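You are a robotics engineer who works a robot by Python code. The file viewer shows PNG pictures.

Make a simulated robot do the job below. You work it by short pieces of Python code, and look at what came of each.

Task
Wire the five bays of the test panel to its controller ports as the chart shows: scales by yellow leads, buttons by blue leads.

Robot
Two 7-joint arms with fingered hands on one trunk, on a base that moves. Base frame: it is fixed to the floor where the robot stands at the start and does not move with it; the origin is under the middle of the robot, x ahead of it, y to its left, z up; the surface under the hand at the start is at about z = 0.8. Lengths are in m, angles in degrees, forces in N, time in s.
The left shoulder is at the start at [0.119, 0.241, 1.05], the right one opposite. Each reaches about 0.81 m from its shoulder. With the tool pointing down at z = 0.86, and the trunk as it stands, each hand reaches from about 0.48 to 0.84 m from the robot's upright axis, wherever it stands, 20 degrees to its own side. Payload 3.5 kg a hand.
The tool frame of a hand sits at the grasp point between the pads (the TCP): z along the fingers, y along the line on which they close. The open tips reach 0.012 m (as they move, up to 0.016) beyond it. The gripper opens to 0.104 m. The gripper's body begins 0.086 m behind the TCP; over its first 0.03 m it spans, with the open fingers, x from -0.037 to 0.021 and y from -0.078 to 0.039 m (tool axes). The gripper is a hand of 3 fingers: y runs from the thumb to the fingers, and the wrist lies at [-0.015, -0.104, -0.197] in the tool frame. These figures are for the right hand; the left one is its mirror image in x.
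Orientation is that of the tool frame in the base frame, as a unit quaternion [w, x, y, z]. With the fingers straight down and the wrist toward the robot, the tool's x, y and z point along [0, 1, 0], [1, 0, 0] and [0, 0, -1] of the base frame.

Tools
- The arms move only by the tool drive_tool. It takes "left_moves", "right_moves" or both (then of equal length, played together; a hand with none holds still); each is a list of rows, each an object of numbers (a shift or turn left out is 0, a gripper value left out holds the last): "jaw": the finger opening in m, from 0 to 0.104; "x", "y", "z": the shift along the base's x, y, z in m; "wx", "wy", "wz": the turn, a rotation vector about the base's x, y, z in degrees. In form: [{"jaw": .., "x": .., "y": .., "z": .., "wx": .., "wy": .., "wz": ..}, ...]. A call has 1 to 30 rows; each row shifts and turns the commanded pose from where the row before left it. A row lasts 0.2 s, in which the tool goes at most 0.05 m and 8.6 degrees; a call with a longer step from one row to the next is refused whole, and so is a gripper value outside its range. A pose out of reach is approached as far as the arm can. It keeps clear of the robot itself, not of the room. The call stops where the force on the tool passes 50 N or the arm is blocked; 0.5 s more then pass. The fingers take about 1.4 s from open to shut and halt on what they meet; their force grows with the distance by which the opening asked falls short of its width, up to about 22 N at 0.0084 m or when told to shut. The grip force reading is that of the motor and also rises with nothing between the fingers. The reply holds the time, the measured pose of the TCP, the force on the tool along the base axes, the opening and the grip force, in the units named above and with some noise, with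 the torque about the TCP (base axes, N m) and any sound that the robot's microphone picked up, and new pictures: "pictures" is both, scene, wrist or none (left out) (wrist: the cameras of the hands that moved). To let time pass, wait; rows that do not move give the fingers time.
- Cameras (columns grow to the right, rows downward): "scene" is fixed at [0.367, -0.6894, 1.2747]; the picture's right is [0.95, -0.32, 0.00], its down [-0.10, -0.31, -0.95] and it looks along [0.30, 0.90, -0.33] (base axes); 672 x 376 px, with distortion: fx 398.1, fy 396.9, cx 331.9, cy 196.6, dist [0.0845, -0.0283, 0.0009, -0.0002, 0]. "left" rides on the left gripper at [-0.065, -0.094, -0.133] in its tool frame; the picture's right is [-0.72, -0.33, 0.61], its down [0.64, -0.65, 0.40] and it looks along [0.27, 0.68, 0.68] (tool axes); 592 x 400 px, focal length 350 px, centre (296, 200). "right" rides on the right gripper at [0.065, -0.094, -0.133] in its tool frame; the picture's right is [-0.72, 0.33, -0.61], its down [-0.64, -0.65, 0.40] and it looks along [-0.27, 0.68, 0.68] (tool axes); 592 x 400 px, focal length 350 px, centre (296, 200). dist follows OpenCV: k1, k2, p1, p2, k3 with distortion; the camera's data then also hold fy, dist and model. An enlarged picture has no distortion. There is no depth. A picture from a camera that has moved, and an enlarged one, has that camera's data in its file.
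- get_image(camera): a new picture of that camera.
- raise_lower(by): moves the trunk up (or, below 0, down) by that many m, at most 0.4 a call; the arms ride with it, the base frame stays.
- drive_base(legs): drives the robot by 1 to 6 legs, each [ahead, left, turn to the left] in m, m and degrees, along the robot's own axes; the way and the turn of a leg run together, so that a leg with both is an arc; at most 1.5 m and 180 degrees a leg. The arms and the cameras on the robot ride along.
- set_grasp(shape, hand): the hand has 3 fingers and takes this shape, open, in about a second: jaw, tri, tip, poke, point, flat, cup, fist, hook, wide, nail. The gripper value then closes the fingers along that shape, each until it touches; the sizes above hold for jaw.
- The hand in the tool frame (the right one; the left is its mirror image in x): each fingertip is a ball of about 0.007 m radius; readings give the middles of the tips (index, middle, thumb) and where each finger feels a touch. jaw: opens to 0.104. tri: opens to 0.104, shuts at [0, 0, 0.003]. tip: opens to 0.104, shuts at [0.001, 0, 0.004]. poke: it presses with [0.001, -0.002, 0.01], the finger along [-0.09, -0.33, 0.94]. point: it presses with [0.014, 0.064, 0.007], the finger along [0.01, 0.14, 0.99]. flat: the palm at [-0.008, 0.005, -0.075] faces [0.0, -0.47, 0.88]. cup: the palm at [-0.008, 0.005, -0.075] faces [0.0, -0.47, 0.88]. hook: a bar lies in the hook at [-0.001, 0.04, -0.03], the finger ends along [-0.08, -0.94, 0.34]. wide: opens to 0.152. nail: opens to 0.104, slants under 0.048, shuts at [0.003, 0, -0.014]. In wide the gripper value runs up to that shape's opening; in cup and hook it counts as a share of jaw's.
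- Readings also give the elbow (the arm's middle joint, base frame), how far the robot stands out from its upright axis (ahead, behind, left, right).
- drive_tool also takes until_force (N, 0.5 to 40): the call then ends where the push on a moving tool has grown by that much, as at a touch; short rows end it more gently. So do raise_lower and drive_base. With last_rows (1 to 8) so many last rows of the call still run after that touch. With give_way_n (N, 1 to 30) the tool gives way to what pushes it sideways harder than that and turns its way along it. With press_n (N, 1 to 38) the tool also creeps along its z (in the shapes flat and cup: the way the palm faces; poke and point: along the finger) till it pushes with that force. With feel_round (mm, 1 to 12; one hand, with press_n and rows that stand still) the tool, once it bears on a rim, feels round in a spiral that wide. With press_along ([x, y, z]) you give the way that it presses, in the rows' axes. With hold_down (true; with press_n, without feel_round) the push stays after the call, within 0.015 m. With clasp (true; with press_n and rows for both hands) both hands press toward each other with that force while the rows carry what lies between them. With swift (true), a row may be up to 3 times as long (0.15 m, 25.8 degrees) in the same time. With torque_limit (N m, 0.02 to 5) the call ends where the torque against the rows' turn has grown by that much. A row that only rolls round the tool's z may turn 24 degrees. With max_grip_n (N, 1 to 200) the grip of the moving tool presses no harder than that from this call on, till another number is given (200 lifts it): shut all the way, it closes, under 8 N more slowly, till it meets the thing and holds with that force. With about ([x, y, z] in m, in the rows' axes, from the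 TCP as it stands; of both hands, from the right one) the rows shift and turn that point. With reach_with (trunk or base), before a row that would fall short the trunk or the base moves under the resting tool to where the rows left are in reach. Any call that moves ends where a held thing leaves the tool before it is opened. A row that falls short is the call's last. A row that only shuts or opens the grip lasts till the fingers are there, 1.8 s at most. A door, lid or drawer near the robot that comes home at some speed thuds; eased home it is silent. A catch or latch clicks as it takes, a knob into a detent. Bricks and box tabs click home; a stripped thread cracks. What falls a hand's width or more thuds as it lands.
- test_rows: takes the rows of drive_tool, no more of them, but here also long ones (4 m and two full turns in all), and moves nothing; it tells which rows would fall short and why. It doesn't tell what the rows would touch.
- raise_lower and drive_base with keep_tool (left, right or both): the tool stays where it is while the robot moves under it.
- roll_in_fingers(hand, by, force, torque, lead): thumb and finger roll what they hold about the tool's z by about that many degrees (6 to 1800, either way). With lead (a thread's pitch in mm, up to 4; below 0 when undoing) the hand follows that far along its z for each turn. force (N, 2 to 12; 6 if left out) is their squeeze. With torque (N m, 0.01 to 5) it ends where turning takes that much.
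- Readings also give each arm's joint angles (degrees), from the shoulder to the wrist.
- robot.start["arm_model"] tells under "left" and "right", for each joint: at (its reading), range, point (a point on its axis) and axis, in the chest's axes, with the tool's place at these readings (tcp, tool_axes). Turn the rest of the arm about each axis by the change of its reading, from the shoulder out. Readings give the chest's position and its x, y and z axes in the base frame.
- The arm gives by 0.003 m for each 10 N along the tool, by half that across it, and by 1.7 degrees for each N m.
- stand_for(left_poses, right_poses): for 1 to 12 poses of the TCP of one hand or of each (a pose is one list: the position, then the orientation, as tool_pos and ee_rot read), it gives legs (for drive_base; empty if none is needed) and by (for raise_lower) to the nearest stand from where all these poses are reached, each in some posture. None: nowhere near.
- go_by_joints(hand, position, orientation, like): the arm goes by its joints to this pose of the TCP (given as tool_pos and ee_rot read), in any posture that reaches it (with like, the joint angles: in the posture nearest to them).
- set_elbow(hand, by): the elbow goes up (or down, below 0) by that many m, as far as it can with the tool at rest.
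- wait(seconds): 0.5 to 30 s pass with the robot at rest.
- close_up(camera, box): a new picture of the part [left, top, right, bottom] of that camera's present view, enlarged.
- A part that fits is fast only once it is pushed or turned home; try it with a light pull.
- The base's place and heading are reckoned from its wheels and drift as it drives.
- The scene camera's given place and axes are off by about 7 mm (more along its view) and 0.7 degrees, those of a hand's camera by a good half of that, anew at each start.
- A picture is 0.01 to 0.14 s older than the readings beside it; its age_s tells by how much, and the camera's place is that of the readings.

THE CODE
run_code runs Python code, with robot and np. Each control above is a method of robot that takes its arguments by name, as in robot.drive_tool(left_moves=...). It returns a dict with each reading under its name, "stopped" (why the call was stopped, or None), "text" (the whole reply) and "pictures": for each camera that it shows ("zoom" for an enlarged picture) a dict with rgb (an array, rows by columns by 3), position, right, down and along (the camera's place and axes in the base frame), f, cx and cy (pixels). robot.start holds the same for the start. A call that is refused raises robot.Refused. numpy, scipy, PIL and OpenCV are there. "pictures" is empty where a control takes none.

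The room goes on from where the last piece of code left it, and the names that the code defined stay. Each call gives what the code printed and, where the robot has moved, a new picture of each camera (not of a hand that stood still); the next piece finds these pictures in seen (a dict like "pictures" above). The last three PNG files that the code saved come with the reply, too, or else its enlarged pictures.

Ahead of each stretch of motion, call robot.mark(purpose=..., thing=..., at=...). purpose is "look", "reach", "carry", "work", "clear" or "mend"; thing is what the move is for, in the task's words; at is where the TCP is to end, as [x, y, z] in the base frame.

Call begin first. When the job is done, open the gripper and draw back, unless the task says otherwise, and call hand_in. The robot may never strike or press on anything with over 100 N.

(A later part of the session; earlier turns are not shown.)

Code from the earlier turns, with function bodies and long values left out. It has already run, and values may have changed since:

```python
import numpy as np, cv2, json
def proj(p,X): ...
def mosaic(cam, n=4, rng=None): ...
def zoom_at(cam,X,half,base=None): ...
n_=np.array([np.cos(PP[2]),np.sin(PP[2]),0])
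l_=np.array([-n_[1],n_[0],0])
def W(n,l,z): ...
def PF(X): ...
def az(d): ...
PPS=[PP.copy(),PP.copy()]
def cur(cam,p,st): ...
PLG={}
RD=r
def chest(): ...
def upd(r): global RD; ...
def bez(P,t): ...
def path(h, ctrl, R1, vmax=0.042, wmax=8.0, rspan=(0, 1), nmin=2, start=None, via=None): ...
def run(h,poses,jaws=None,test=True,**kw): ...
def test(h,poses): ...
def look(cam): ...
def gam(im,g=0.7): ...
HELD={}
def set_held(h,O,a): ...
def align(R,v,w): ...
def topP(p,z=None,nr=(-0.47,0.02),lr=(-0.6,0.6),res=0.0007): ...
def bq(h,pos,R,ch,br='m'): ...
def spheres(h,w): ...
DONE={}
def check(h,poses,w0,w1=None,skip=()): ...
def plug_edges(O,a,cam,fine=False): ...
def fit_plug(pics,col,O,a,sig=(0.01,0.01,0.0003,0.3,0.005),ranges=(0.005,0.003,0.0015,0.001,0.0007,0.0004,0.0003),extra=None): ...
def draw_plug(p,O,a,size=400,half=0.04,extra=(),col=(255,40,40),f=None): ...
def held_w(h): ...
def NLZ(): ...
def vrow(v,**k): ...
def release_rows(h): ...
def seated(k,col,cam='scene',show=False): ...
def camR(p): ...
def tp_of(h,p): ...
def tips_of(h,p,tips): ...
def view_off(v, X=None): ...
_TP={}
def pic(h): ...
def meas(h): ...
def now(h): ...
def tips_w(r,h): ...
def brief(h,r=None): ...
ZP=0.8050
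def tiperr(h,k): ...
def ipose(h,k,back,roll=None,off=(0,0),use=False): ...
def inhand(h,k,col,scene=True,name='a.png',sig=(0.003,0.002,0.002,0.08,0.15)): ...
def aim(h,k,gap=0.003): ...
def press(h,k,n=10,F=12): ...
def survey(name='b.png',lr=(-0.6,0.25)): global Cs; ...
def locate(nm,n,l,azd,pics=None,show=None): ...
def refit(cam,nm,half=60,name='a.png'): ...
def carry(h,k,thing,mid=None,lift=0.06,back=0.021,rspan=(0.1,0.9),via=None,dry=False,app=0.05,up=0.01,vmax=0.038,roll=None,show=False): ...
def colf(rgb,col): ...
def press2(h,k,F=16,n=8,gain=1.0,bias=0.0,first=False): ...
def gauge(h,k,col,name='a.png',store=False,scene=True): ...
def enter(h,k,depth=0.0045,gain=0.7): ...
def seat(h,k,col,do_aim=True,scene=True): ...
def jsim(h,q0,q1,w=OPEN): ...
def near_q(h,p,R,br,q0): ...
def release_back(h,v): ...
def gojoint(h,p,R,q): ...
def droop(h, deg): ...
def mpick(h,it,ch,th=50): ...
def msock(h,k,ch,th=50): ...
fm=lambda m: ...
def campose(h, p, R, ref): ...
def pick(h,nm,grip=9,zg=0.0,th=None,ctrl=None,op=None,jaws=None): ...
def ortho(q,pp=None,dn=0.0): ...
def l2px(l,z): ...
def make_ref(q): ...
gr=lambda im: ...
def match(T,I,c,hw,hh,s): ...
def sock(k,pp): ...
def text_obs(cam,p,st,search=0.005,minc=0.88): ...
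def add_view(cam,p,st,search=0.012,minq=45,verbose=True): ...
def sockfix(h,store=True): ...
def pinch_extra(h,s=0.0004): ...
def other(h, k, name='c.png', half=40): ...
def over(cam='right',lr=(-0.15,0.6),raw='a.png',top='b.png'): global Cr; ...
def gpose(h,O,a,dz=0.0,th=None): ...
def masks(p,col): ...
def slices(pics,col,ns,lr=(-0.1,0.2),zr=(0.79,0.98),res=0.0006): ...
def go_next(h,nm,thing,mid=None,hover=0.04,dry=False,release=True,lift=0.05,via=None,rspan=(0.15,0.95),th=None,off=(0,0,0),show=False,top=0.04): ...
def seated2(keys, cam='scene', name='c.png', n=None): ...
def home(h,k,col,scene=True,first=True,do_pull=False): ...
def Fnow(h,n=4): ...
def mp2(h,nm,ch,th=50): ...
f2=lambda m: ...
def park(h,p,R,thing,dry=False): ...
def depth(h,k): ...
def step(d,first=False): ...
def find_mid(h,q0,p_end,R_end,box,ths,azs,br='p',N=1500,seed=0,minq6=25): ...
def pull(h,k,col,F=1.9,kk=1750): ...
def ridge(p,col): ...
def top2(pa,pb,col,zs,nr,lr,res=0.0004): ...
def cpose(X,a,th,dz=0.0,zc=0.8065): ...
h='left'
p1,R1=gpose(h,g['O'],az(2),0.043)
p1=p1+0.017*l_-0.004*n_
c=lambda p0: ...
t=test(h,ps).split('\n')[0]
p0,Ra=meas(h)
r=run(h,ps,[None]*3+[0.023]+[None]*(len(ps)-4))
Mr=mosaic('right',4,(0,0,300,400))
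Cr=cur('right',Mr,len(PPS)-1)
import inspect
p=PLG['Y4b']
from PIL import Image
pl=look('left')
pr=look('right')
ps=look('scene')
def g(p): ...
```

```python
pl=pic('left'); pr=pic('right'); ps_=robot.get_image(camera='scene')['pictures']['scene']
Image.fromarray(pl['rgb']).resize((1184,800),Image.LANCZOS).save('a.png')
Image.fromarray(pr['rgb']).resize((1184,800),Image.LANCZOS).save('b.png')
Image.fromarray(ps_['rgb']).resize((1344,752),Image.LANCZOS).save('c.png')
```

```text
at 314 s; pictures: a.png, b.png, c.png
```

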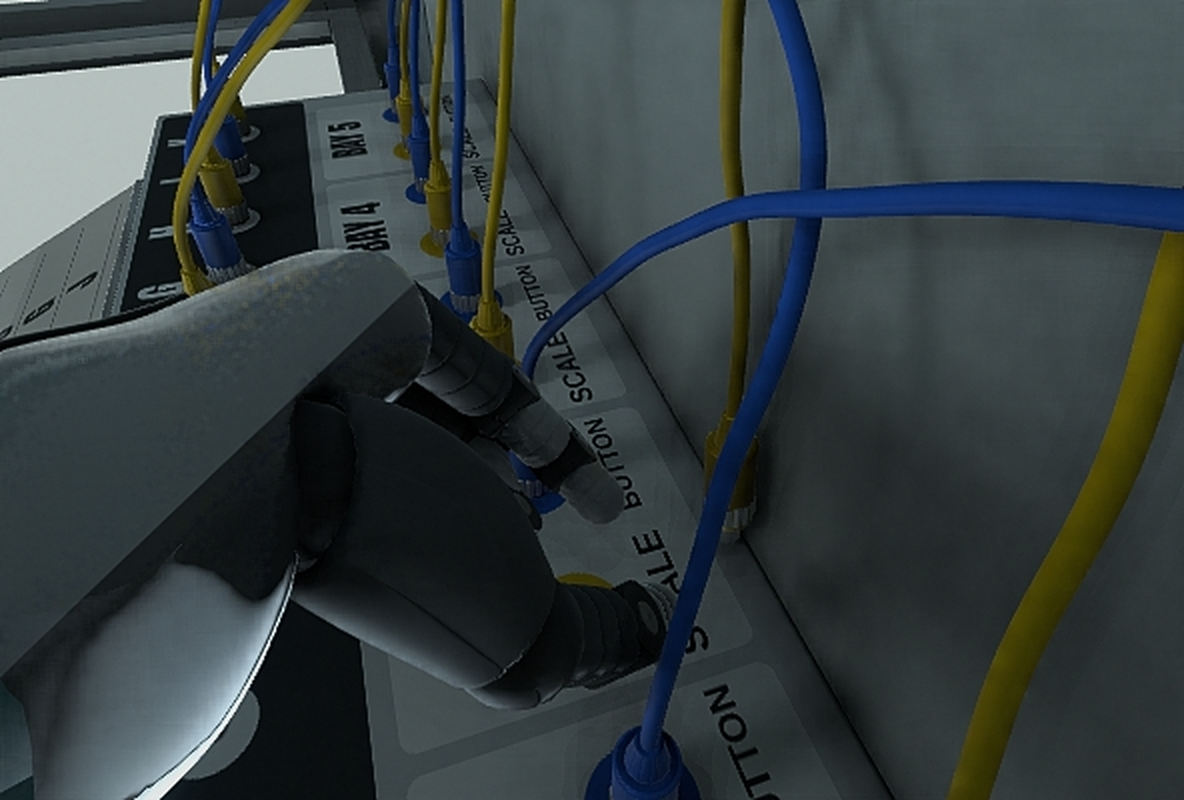

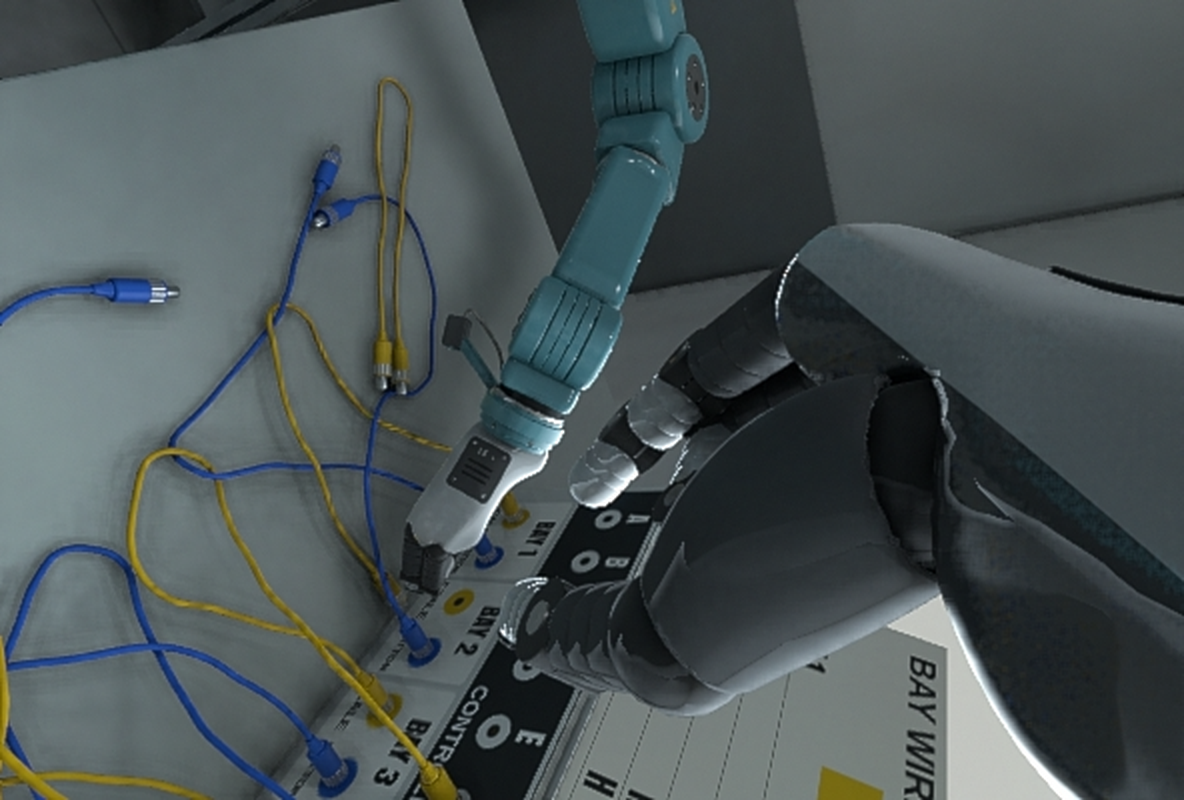

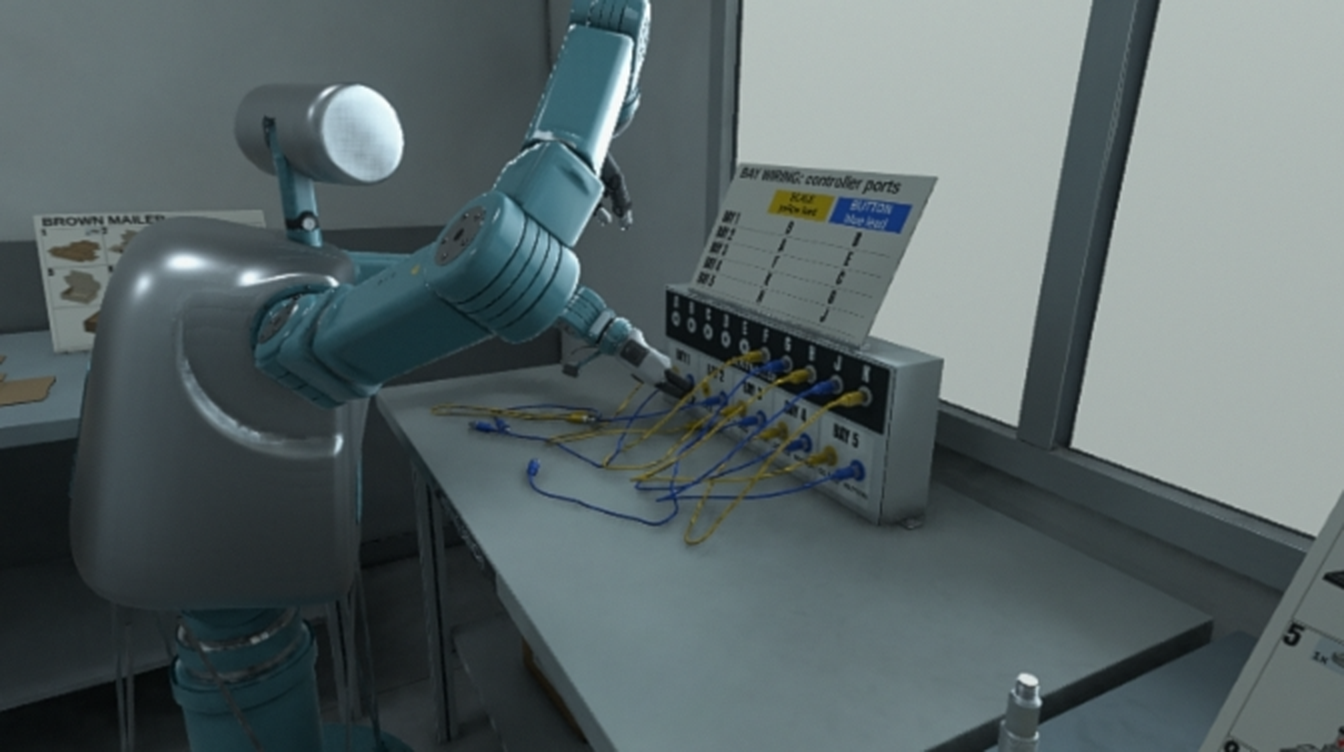

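```python
h='left'
f0=dict(PLG['Y4b']); Cc=f0['O']-0.018*f0['a']; print('centre',PF(Cc).round(4),'O',PF(f0['O']).round(4))
a2=az(3); f1=dict(f0); f1['a']=a2; f1['O']=Cc+0.018*a2; f1['O'][2]=ZP
p,R=gpose(h,f1['O'],f1['a'],0.0,None); p0,R0=now(h)
print(PF(p0).round(4),PF(p).round(4))
ctrl=[p0+[0,0,-0.02], p+0.004*l_+[0,0,0.012]]
ps=path(h,ctrl+[p],R,vmax=0.018,rspan=(0,0.6))
print(PF(np.array([x[0] for x in ps])).round(4))
for i in range(len(ps)): print(check(h,ps[i:i+1],0.024))
print(test(h,ps).split('\n')[0])
A=spheres(h,0.024);X=A[:,:3]@R.T+p
print(np.c_[PF(X),A[:,3]].round(3)[:14])
```

```text
centre [-0.0269  0.115   0.8055] O [-0.0092  0.118   0.805 ]
[-0.0381  0.1372  0.8507] [-0.03    0.1163  0.8086]
[[-0.0379  0.1367  0.8447]
 [-0.0359  0.1323  0.8329]
 [-0.0326  0.1248  0.8221]
 [-0.0303  0.1183  0.8129]
 [-0.03    0.1163  0.8086]]
min clear panel/table/body-table/plugs [28. 36. 64. -0.]
min clear panel/table/body-table/plugs [25. 25. 53.  3.]
min clear panel/table/body-table/plugs [22. 14. 42. -1.]
min clear panel/table/body-table/plugs [20.  5. 33. -1.]
min clear panel/table/body-table/plugs [19.  0. 28.  2.]
every row is in reach
[[-0.027  0.098  0.806  0.008]
 [-0.038  0.09   0.813  0.011]
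 [-0.058  0.077  0.823  0.012]
 [-0.096  0.083  0.85   0.013]
 [-0.043  0.111  0.835  0.011]
 [-0.043  0.088  0.839  0.012]
 [-0.078  0.084  0.871  0.013]
 [-0.029  0.134  0.807  0.008]
 [-0.043  0.143  0.816  0.012]
 [-0.069  0.151  0.834  0.013]
 [-0.096  0.148  0.856  0.018]
 [-0.098  0.113  0.876  0.028]
 [-0.117  0.152  0.893  0.028]
 [-0.139  0.181  0.917  0.04 ]]
at 314 s; pictures: scene
```

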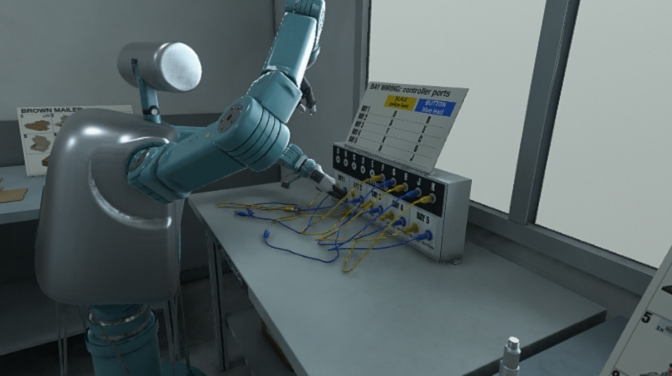

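```python
PLG['Y4b']=f1
robot.mark(purpose='reach',thing='free plug of the yellow lead of bay 1 scale',at=p.tolist())
pick('left','Y4b',op=0.024,ctrl=[p0+[0,0,-0.024], p+0.005*l_+[0,0,0.012]])
```

```text
t 315.5 stopped None | PF [-0.0299  0.116   0.8092] F [0.4 1.1 1.9] w 0.0221 g 0.0 q [94, 13, -92, 82, 35, -37, -10] rd-pic [0.2 0.1 1.5] err [ 0.1 -0.3  0.6] 0.1
   > left_touch: [-, -, [-0.004, -0.0215, 0.0113]]
short of aim [-0.1  0.3 -0.6]
t 316.7 stopped None | PF [-0.0304  0.1156  0.8095] F [-0.2  0.4  1.5] w 0.0089 g 8.9 q [94, 13, -92, 83, 35, -37, -10] rd-pic [0.3 0.1 1.5] 
   > left_touch: [[-0.001, 0.0061, 0.0055], -, [-0.0001, -0.0086, 0.0028]]
[[-0.0013, 0.0096, 0.0039], [0.0086, -0.0044, -0.0502], [-0.0003, -0.0133, 0.0037]]
O [-0.0105  0.1177  0.8046] az 7.6 pitch -0.3 n [13, 9, 0, 12, 8, 9, 8] res [0.11, 0.15, None, 0.06, -0.11, 0.1, -0.01] sd [0.5 0.3 0.1 0.7 0.3] 
 pinch s -17.5 over 1.7 side -2.2
at 317 s; pictures: scene, left, a.png
```

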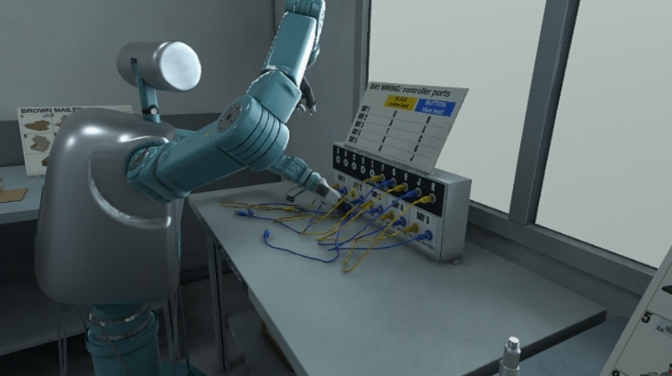

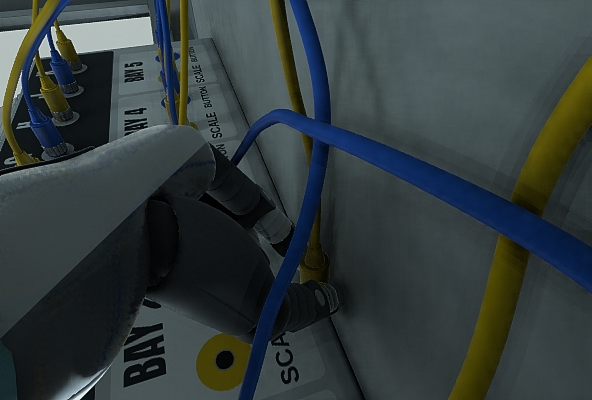

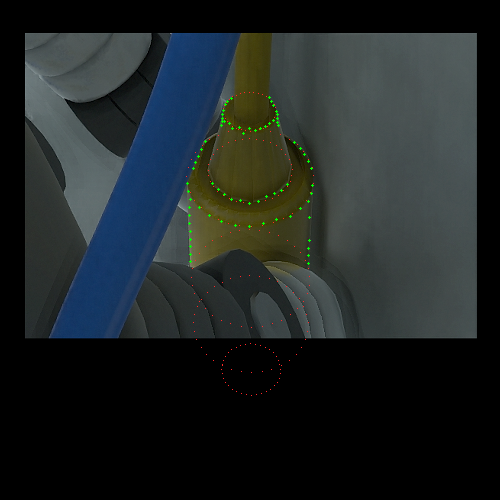

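```python
h='left'
HELD0=HELD[h]
droop(h,8)
p0,_=now(h);p1,R1=ipose(h,'D',0.021,None);print(PF(p0).round(3),PF(p1).round(3))
def carry2(h,k,thing,ctrl,back=0.021,rspan=(0.1,0.9),dry=False,vmax=0.038,show=False,app=0.05,up=0.01):
    p1,R1=ipose(h,k,back,None)
    ps=path(h,list(ctrl)+[p1-app*n_+[0,0,up],p1],R1,vmax=vmax,rspan=rspan)
    t=test(h,ps).split('\n')[0];print(len(ps),check(h,ps[1:],0.015),t)
    if show:
        for x in ps: print(PF(x[0]).round(3),check(h,[x],0.015))
    if dry or 'every row' not in t: return None
    robot.mark(purpose='carry',thing=thing,at=ipose(h,k,0,None)[0].tolist())
    r=run(h,ps);print(r[h+'_fingertips']);return r
ctrl=[W(-0.04,0.132,0.82),W(-0.06,0.14,0.86),W(-0.075,0.135,0.94)]
carry2(h,'D','yellow lead to port D',ctrl,dry=True,show=True,vmax=0.03,app=0.035,up=0.008)
```

```text
[-0.03   0.116  0.809] [-0.041  0.079  0.963]
9 min clear panel/table/body-table/plugs [30. 30. 61.  7.] every row is in reach
[-0.036  0.123  0.817] min clear panel/table/body-table/plugs [25.  9. 37. -1.]
[-0.046  0.129  0.839] min clear panel/table/body-table/plugs [36. 30. 61.  7.]
[-0.054  0.13   0.863] min clear panel/table/body-table/plugs [44. 55. 89. 16.]
[-0.06   0.127  0.888] min clear panel/table/body-table/plugs [ 50.  79. 116.  29.]
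[-0.065  0.12   0.912] min clear panel/table/body-table/plugs [ 54. 104. 144.  44.]
[-0.067  0.109  0.935] min clear panel/table/body-table/plugs [ 56. 127. 170.  62.]
[-0.063  0.094  0.955] min clear panel/table/body-table/plugs [ 52. 147. 193.  78.]
[-0.05   0.08   0.964] min clear panel/table/body-table/plugs [ 39. 156. 204.  62.]
[-0.041  0.079  0.963] min clear panel/table/body-table/plugs [ 30. 155. 203.  58.]
at 317 s; pictures: scene
```

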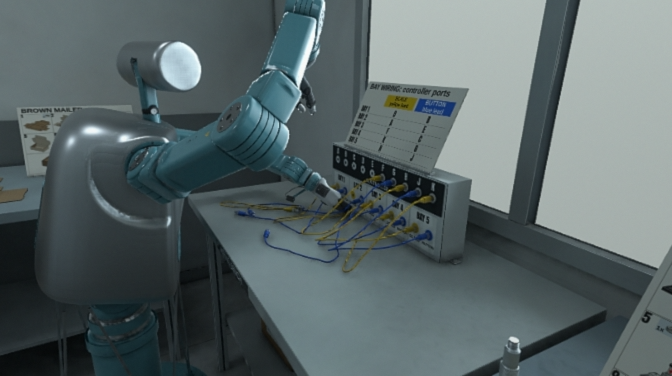

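```python
r=carry2(h,'D','yellow lead to port D',ctrl,vmax=0.03,app=0.035,up=0.008)
_TP.clear(); gauge(h,'D','Y',store=True)
```

```text
9 min clear panel/table/body-table/plugs [30. 30. 61.  7.] every row is in reach
t 319.0 stopped None | PF [-0.0391  0.0779  0.9649] F [-0.2  0.1 -0.3] w 0.009 g 3.8 q [112, 8, -85, 74, 78, -45, -37] rd-pic [-2.5 -0.7  0.9] err [ 1.6 -0.7  1.7] 0.3
   > left_touch: [[-0.0019, 0.0058, 0.0035], -, [0.0005, -0.0091, 0.003]]
[[-0.0016, 0.0112, 0.0037], [0.0087, -0.0032, -0.0571], [0.0002, -0.0152, 0.0031]]
marks 32 true-reported [-0.  -0.5 -0.4]
n [22, 9, 0, 15, 11, 11, 11] res [0.03, 0.04, None, -0.01, -0.05, 0.13, -0.07] 
  tip-socket (array([-9.3, -3. ,  1.3]), array([-4.2,  0.1])) pinch s -17.6 over 2.0 side -2.3
at 320 s; pictures: scene, left, a.png
```

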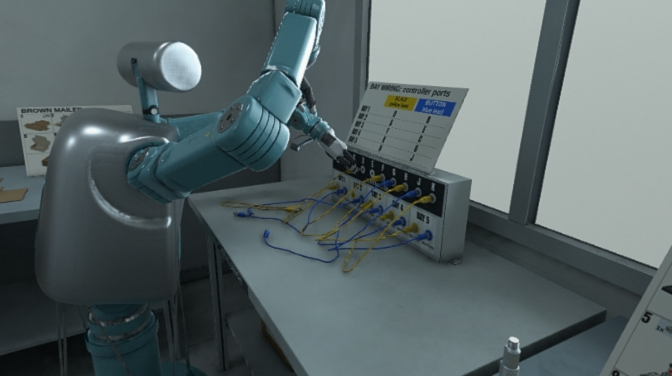

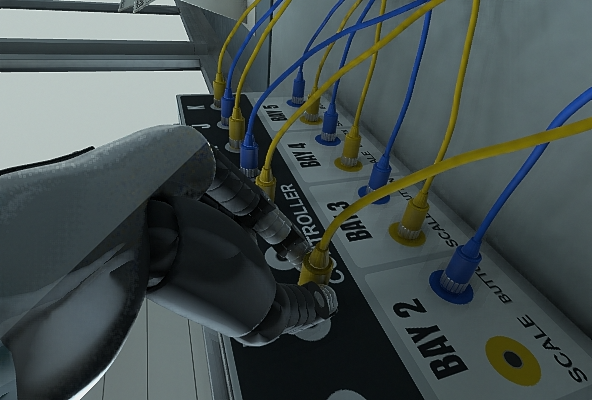

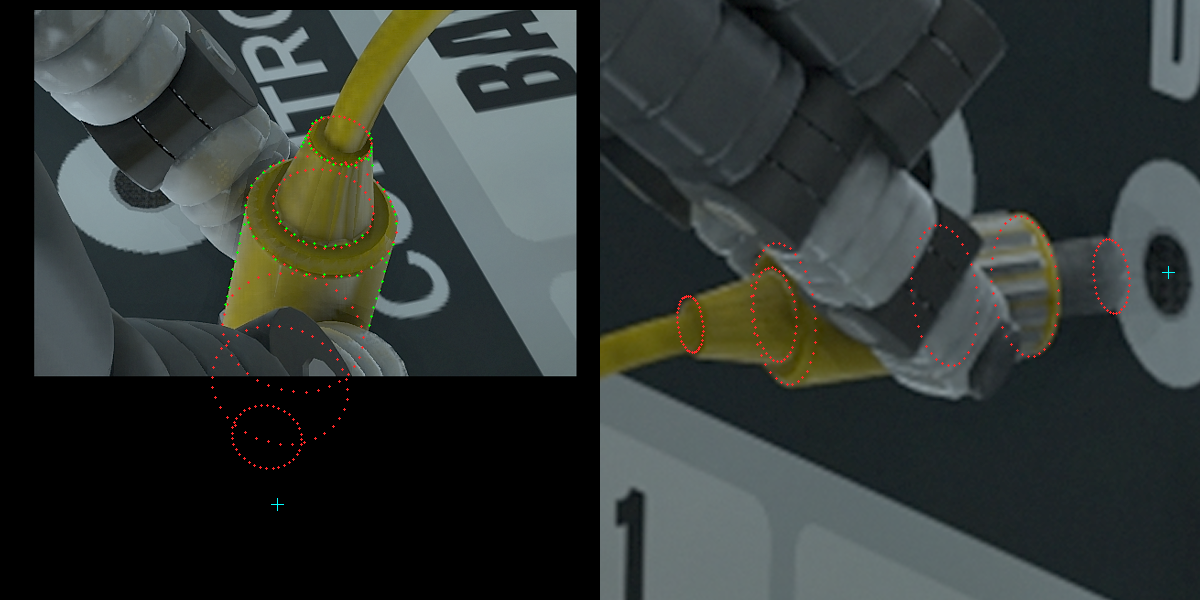

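```python
ok=seat('left','D','Y'); print(ok)
```

```text
t 321.1 stopped None | PF [-0.0336  0.08    0.9616] F [-0.9 -0.2 -0.4] w 0.0109 g 4.1 q [113, 7, -86, 73, 74, -46, -30] rd-pic [-1.8 -1.1  1.6] err [-0.6  1.2 -1.8] 0.3
   > left_touch: [[-0.0008, 0.005, 0.0041], -, [0.0, -0.0077, 0.0025]]
marks 34 true-reported [-0.4 -1.7  0.6]
n [21, 9, 0, 15, 10, 11, 9] res [0.04, 0.05, None, 0.01, -0.14, 0.07, -0.14] 
  tip-socket (array([-4.4,  0.1, -0.7]), array([1.5, 0.6])) pinch s -17.2 over 2.3 side -2.3
t 323.2 stopped stopped in row 5 (left hand): the force on the tool changed by as much as was asked; the commanded pose now lies on the row's line, as far along as the tool got | PF [-0.0247  0.0784  0.9631] F [-0.4 -0.5 -1. ] w 0.0097 g 8.2 q [112, 6, -86, 70, 75, -45, -33] rd-pic [-1.2 -1.2  0.4] 
   > left_touch: [[-0.0012, 0.0064, 0.0044], -, [0.0001, -0.0076, 0.0028]]
(array([ 4.4, -1.6,  0.7]), array([1.5, 0.6]))
marks 35 true-reported [-0.  -0.1 -0.5]
n [18, 10, 0, 15, 10, 11, 7] res [0.06, 0.04, None, 0.02, -0.14, 0.07, -0.04] 
  tip-socket (array([4. , 0.2, 0. ]), array([0.7, 1.6])) pinch s -15.9 over 2.4 side -2.4
t 325.1 stopped None | PF [-0.0166  0.0785  0.9635] F [-9.9 -0.6 -0.8] w 0.0086 g 19.9 q [112, 4, -85, 66, 77, -45, -37] rd-pic [-0.5 -0.7  1.8] 
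   > left_touch: [[-0.0012, 0.0061, 0.0038], -, [-0.0023, -0.0091, 0.0033]]
   > heard: snap
[[-0.0009, 0.01, 0.0044], [0.009, -0.0029, -0.058], [-0.0018, -0.0129, 0.0033]]
marks 33 true-reported [ 0.2 -1.1  0.5]
n [20, 10, 0, 16, 11, 10, 10] res [0.03, 0.02, None, 0.01, -0.02, 0.03, 0.03] 
  tip-socket (array([10.8,  0.1, -0.3]), array([ 3.4, -0.6])) pinch s -15.1 over 2.1 side -2.2
True
at 325 s; pictures: scene, left, b.png, c.png, a.png
```

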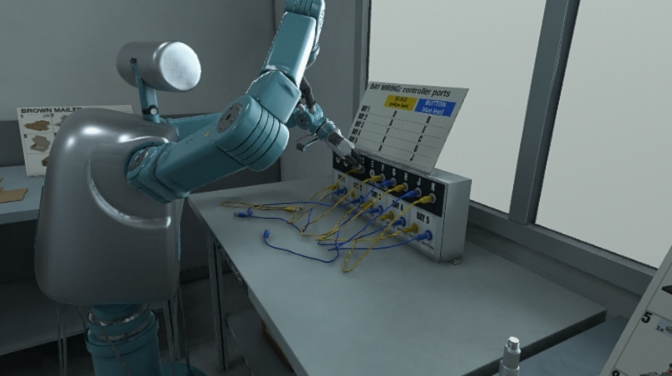

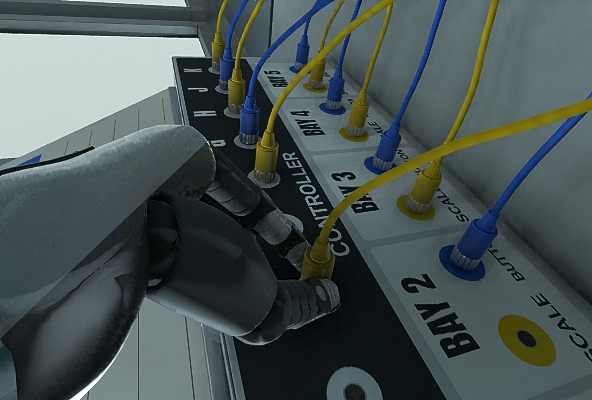

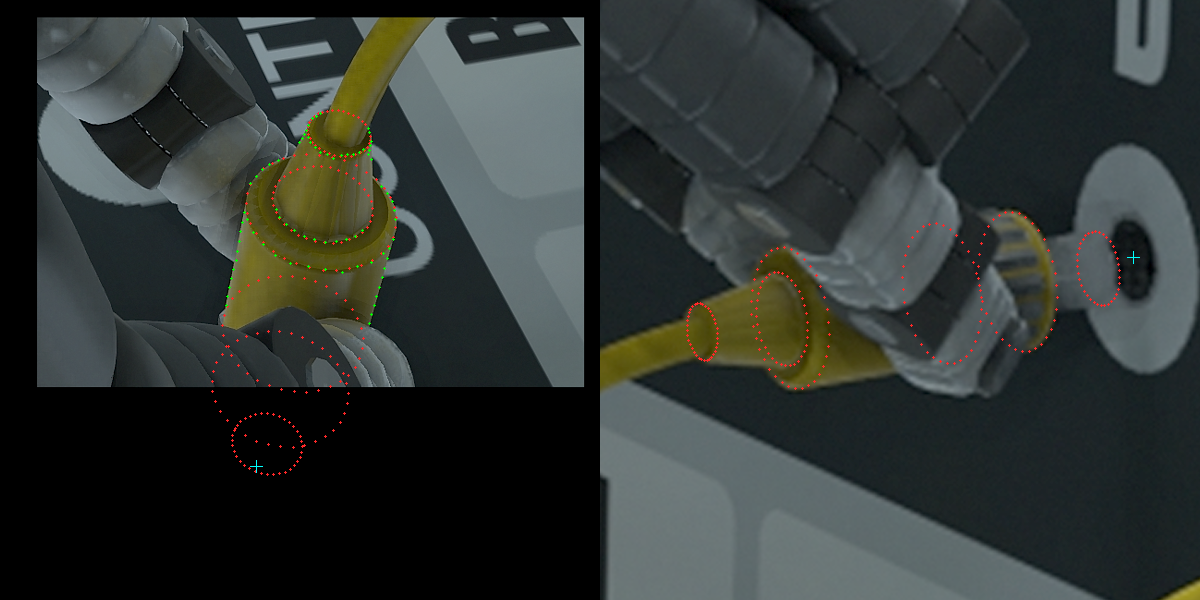

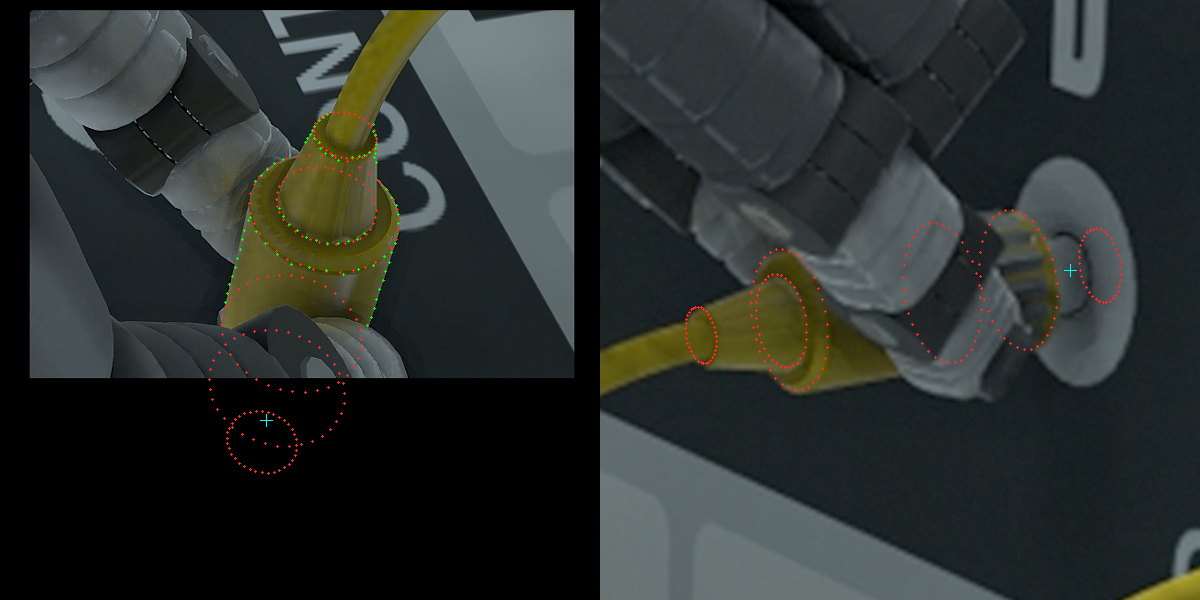

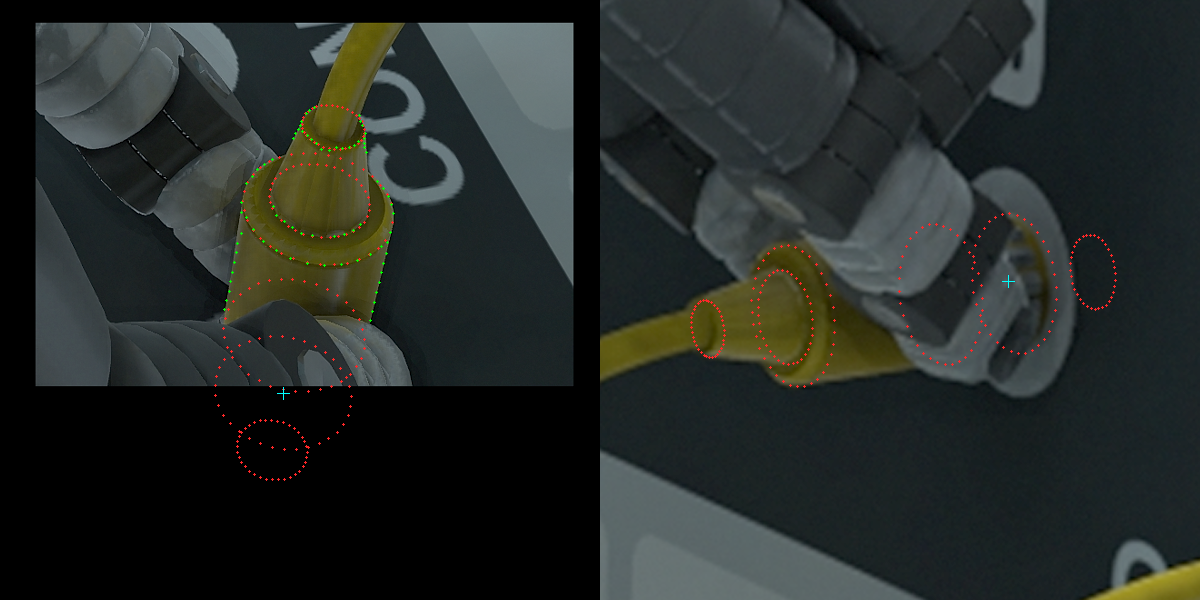

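```python
DONE['D']='Y4b'; print(pull('left','D','Y'))
over('right',raw='c.png',top='b.png')
```

```text
pull: back 6.7 mm, mean force [-2.4 -0.  -0.4] []
pull: back 2.1 mm, mean force [ 1.9  0.7 -0.7] []
marks 37 true-reported [ 0.1 -1.2  0.2]
n [22, 10, 0, 16, 9, 11, 9] res [0.03, 0.04, None, -0.01, -0.01, 0.04, -0.0] 
  tip-socket (array([10.5, -0.1, -0. ]), array([-2.4,  1.3])) pinch s -16.8 over 2.3 side -2.0
(array([10.5, -0.1, -0. ]), array([-2.4,  1.3]))
at 327 s; pictures: scene, a.png, c.png, b.png
```

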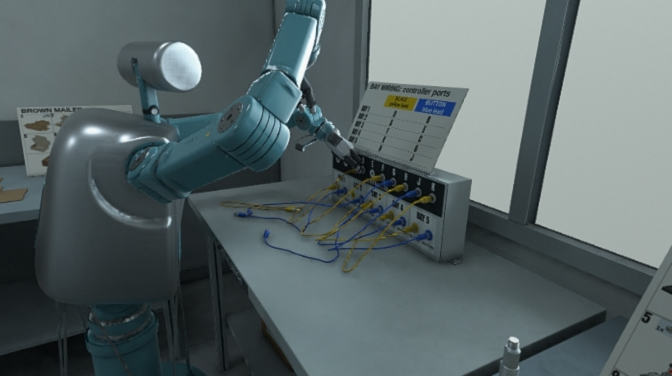

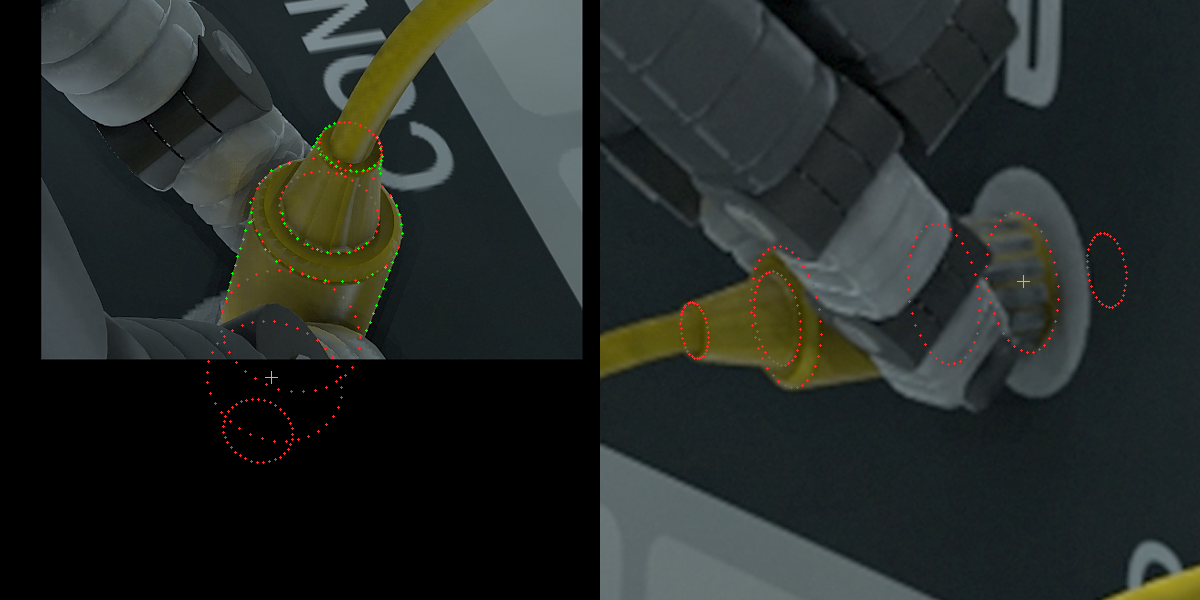

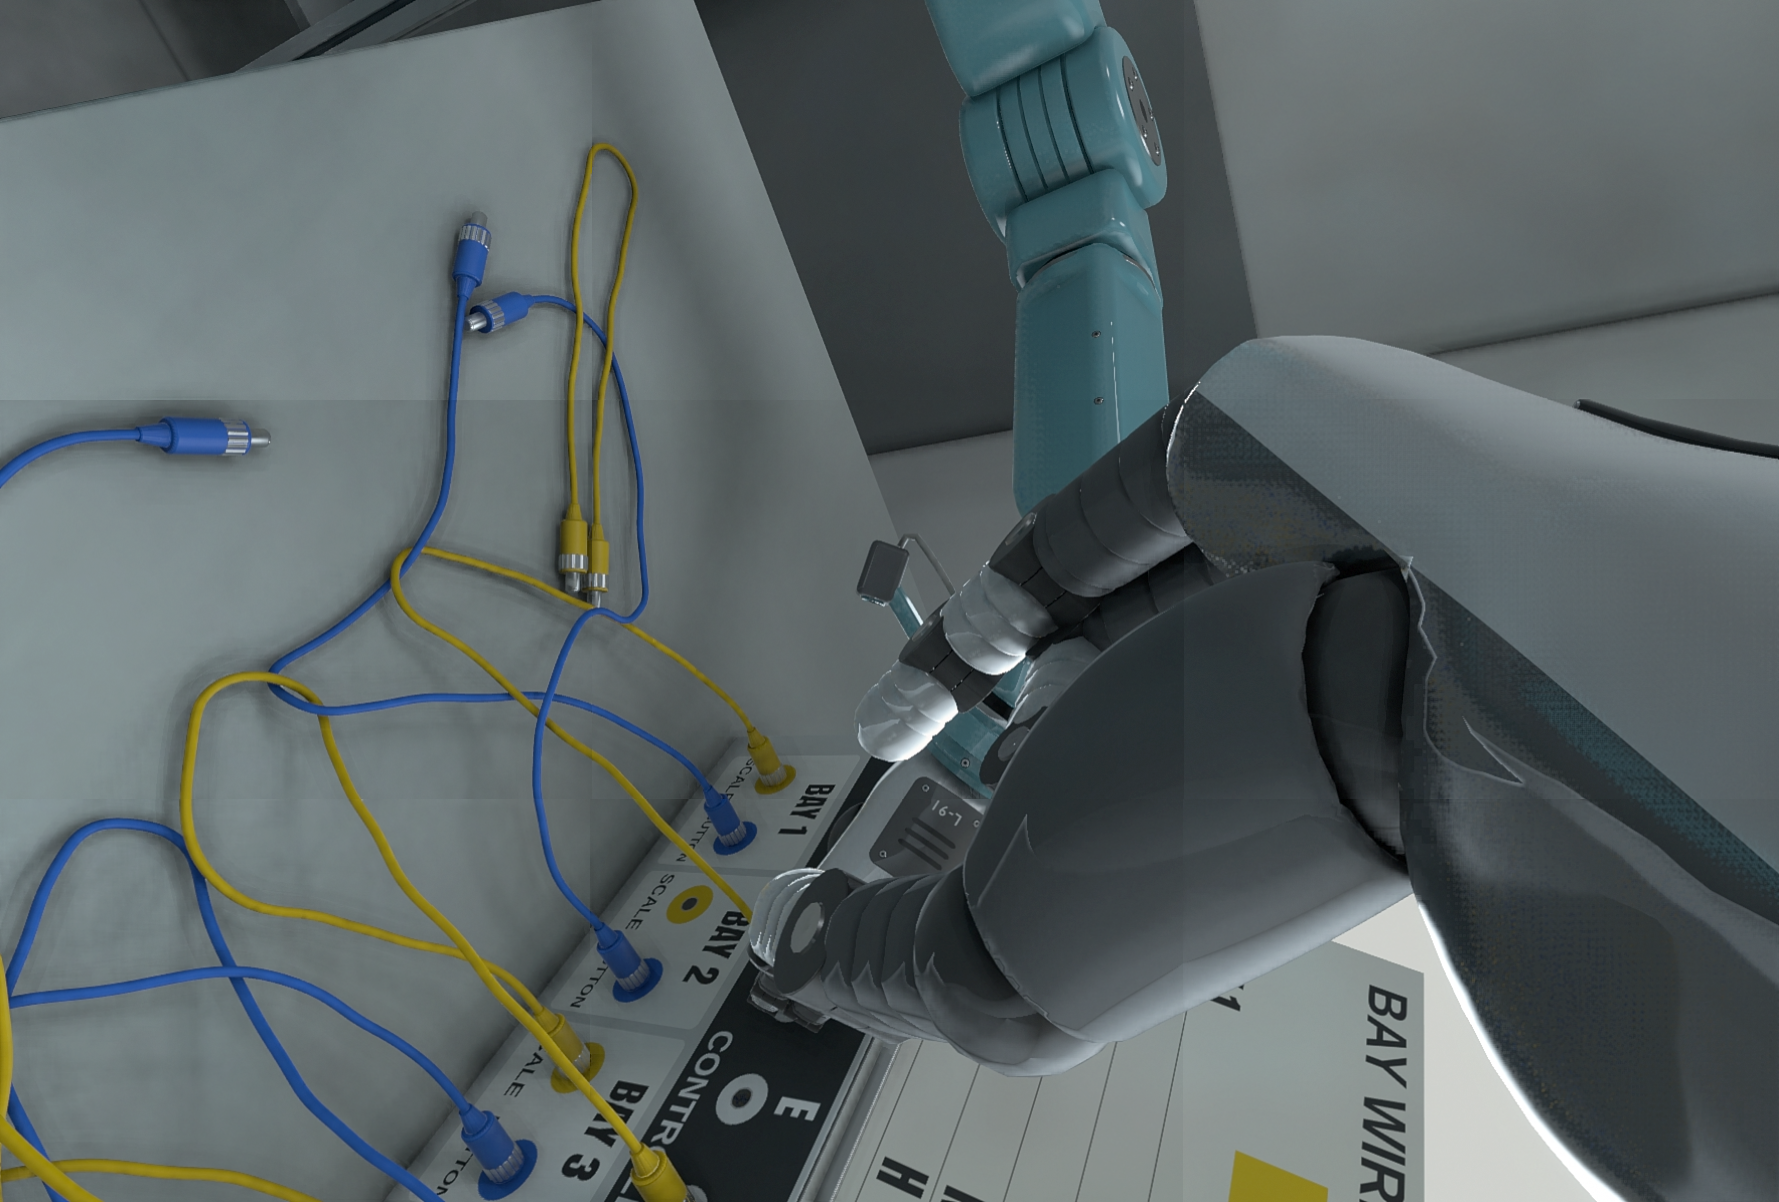

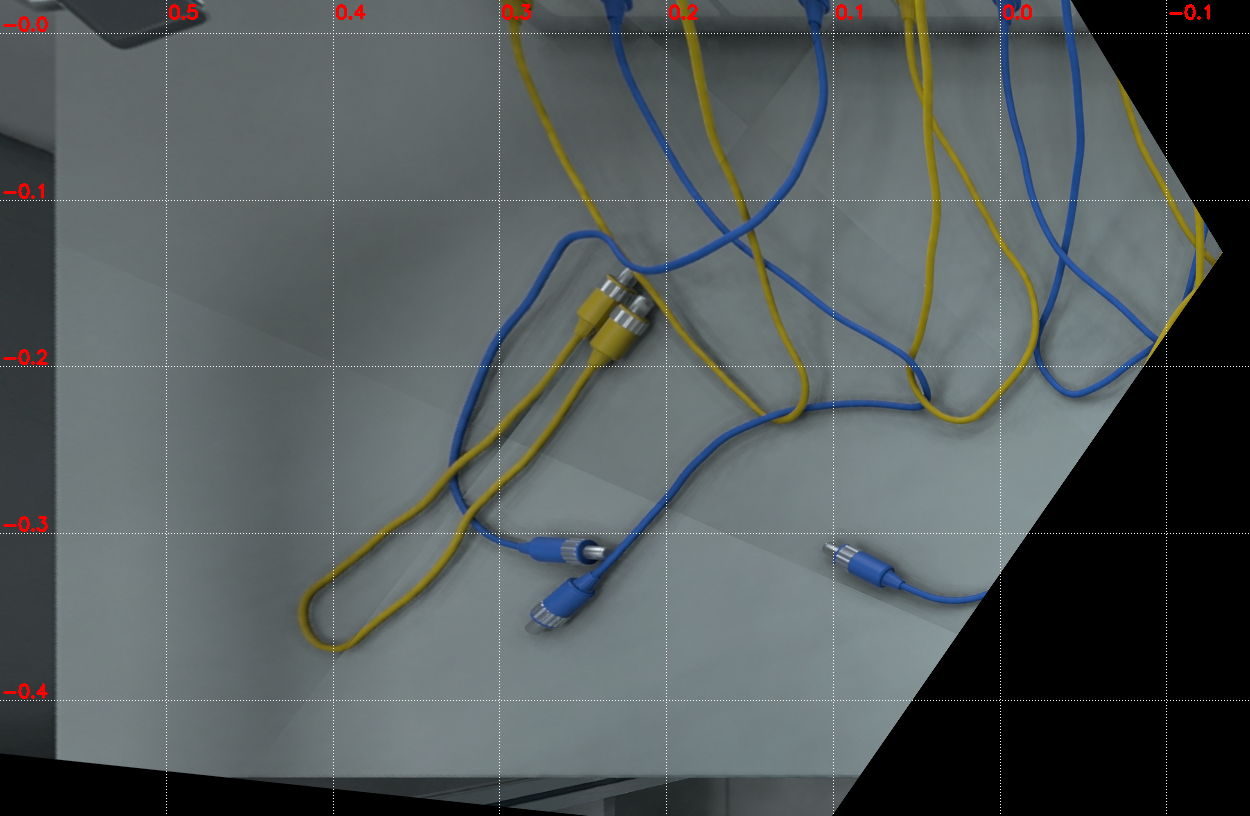

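```python
zr_=cur('right',zoom_at('right',W(-0.172,0.233,ZP),45,pic('right')),len(PPS)-1)
sc_=look('scene')[0]
zs_=cur('scene',zoom_at('scene',W(-0.172,0.233,ZP),30,sc_),len(PPS)-1)
i1=locate('Y5a',-0.180,0.226,-33,pics=[zr_]);i2=locate('Y5b',-0.162,0.240,-33,pics=[zr_])
Image.fromarray(np.hstack([i1,i2])).save('a.png')
Image.fromarray(zs_['rgb']).save('b.png')
```

```text
Y5a O [-0.1687  0.2158  0.805 ] az -38.4 pitch -0.0 n [17, 10, 10, 8, 0, 0, 0] res [-0.04, -0.02, -0.12, -0.14, None, None, None] sd [0.2 0.4 0.3 1.  0.2]
Y5b O [-0.1511  0.2233  0.805 ] az -39.6 pitch -0.0 n [16, 10, 10, 4, 0, 0, 0] res [0.11, 0.06, -0.04, -0.12, None, None, None] sd [0.2 0.4 0.3 1.  0.2]
at 327 s; pictures: a.png, b.png
```

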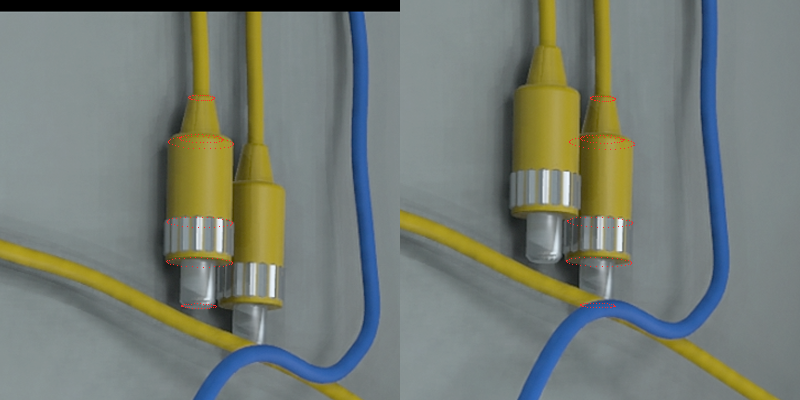

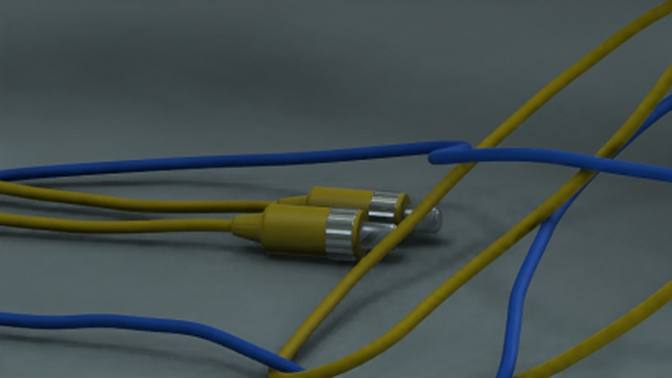

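```python
Ms_=mosaic('scene',6,rng=[200,120,440,290]);Cs=cur('scene',Ms_,len(PPS)-1)
Ml_=mosaic('left',2);Cl=cur('left',Ml_,len(PPS)-1)
def tri_cord(pa,pb,col,seeds,zr=(0.797,0.97)):
    pass
Image.fromarray(top2(Cr,Cs,'B',[0.805,0.815,0.825,0.835],(-0.33,-0.03),(0.05,0.36),res=0.0008)).save('a.png')
u,v=proj(Cs,W(-0.15,0.2,0.85));Image.fromarray(gam(Cs['rgb'][int(v-330):int(v+300),int(u-520):int(u+520)],0.8)).save('b.png')
Image.fromarray(gam(Cl['rgb'],0.7)).save('c.png')
```

```text
at 327 s; pictures: a.png, b.png, c.png
```

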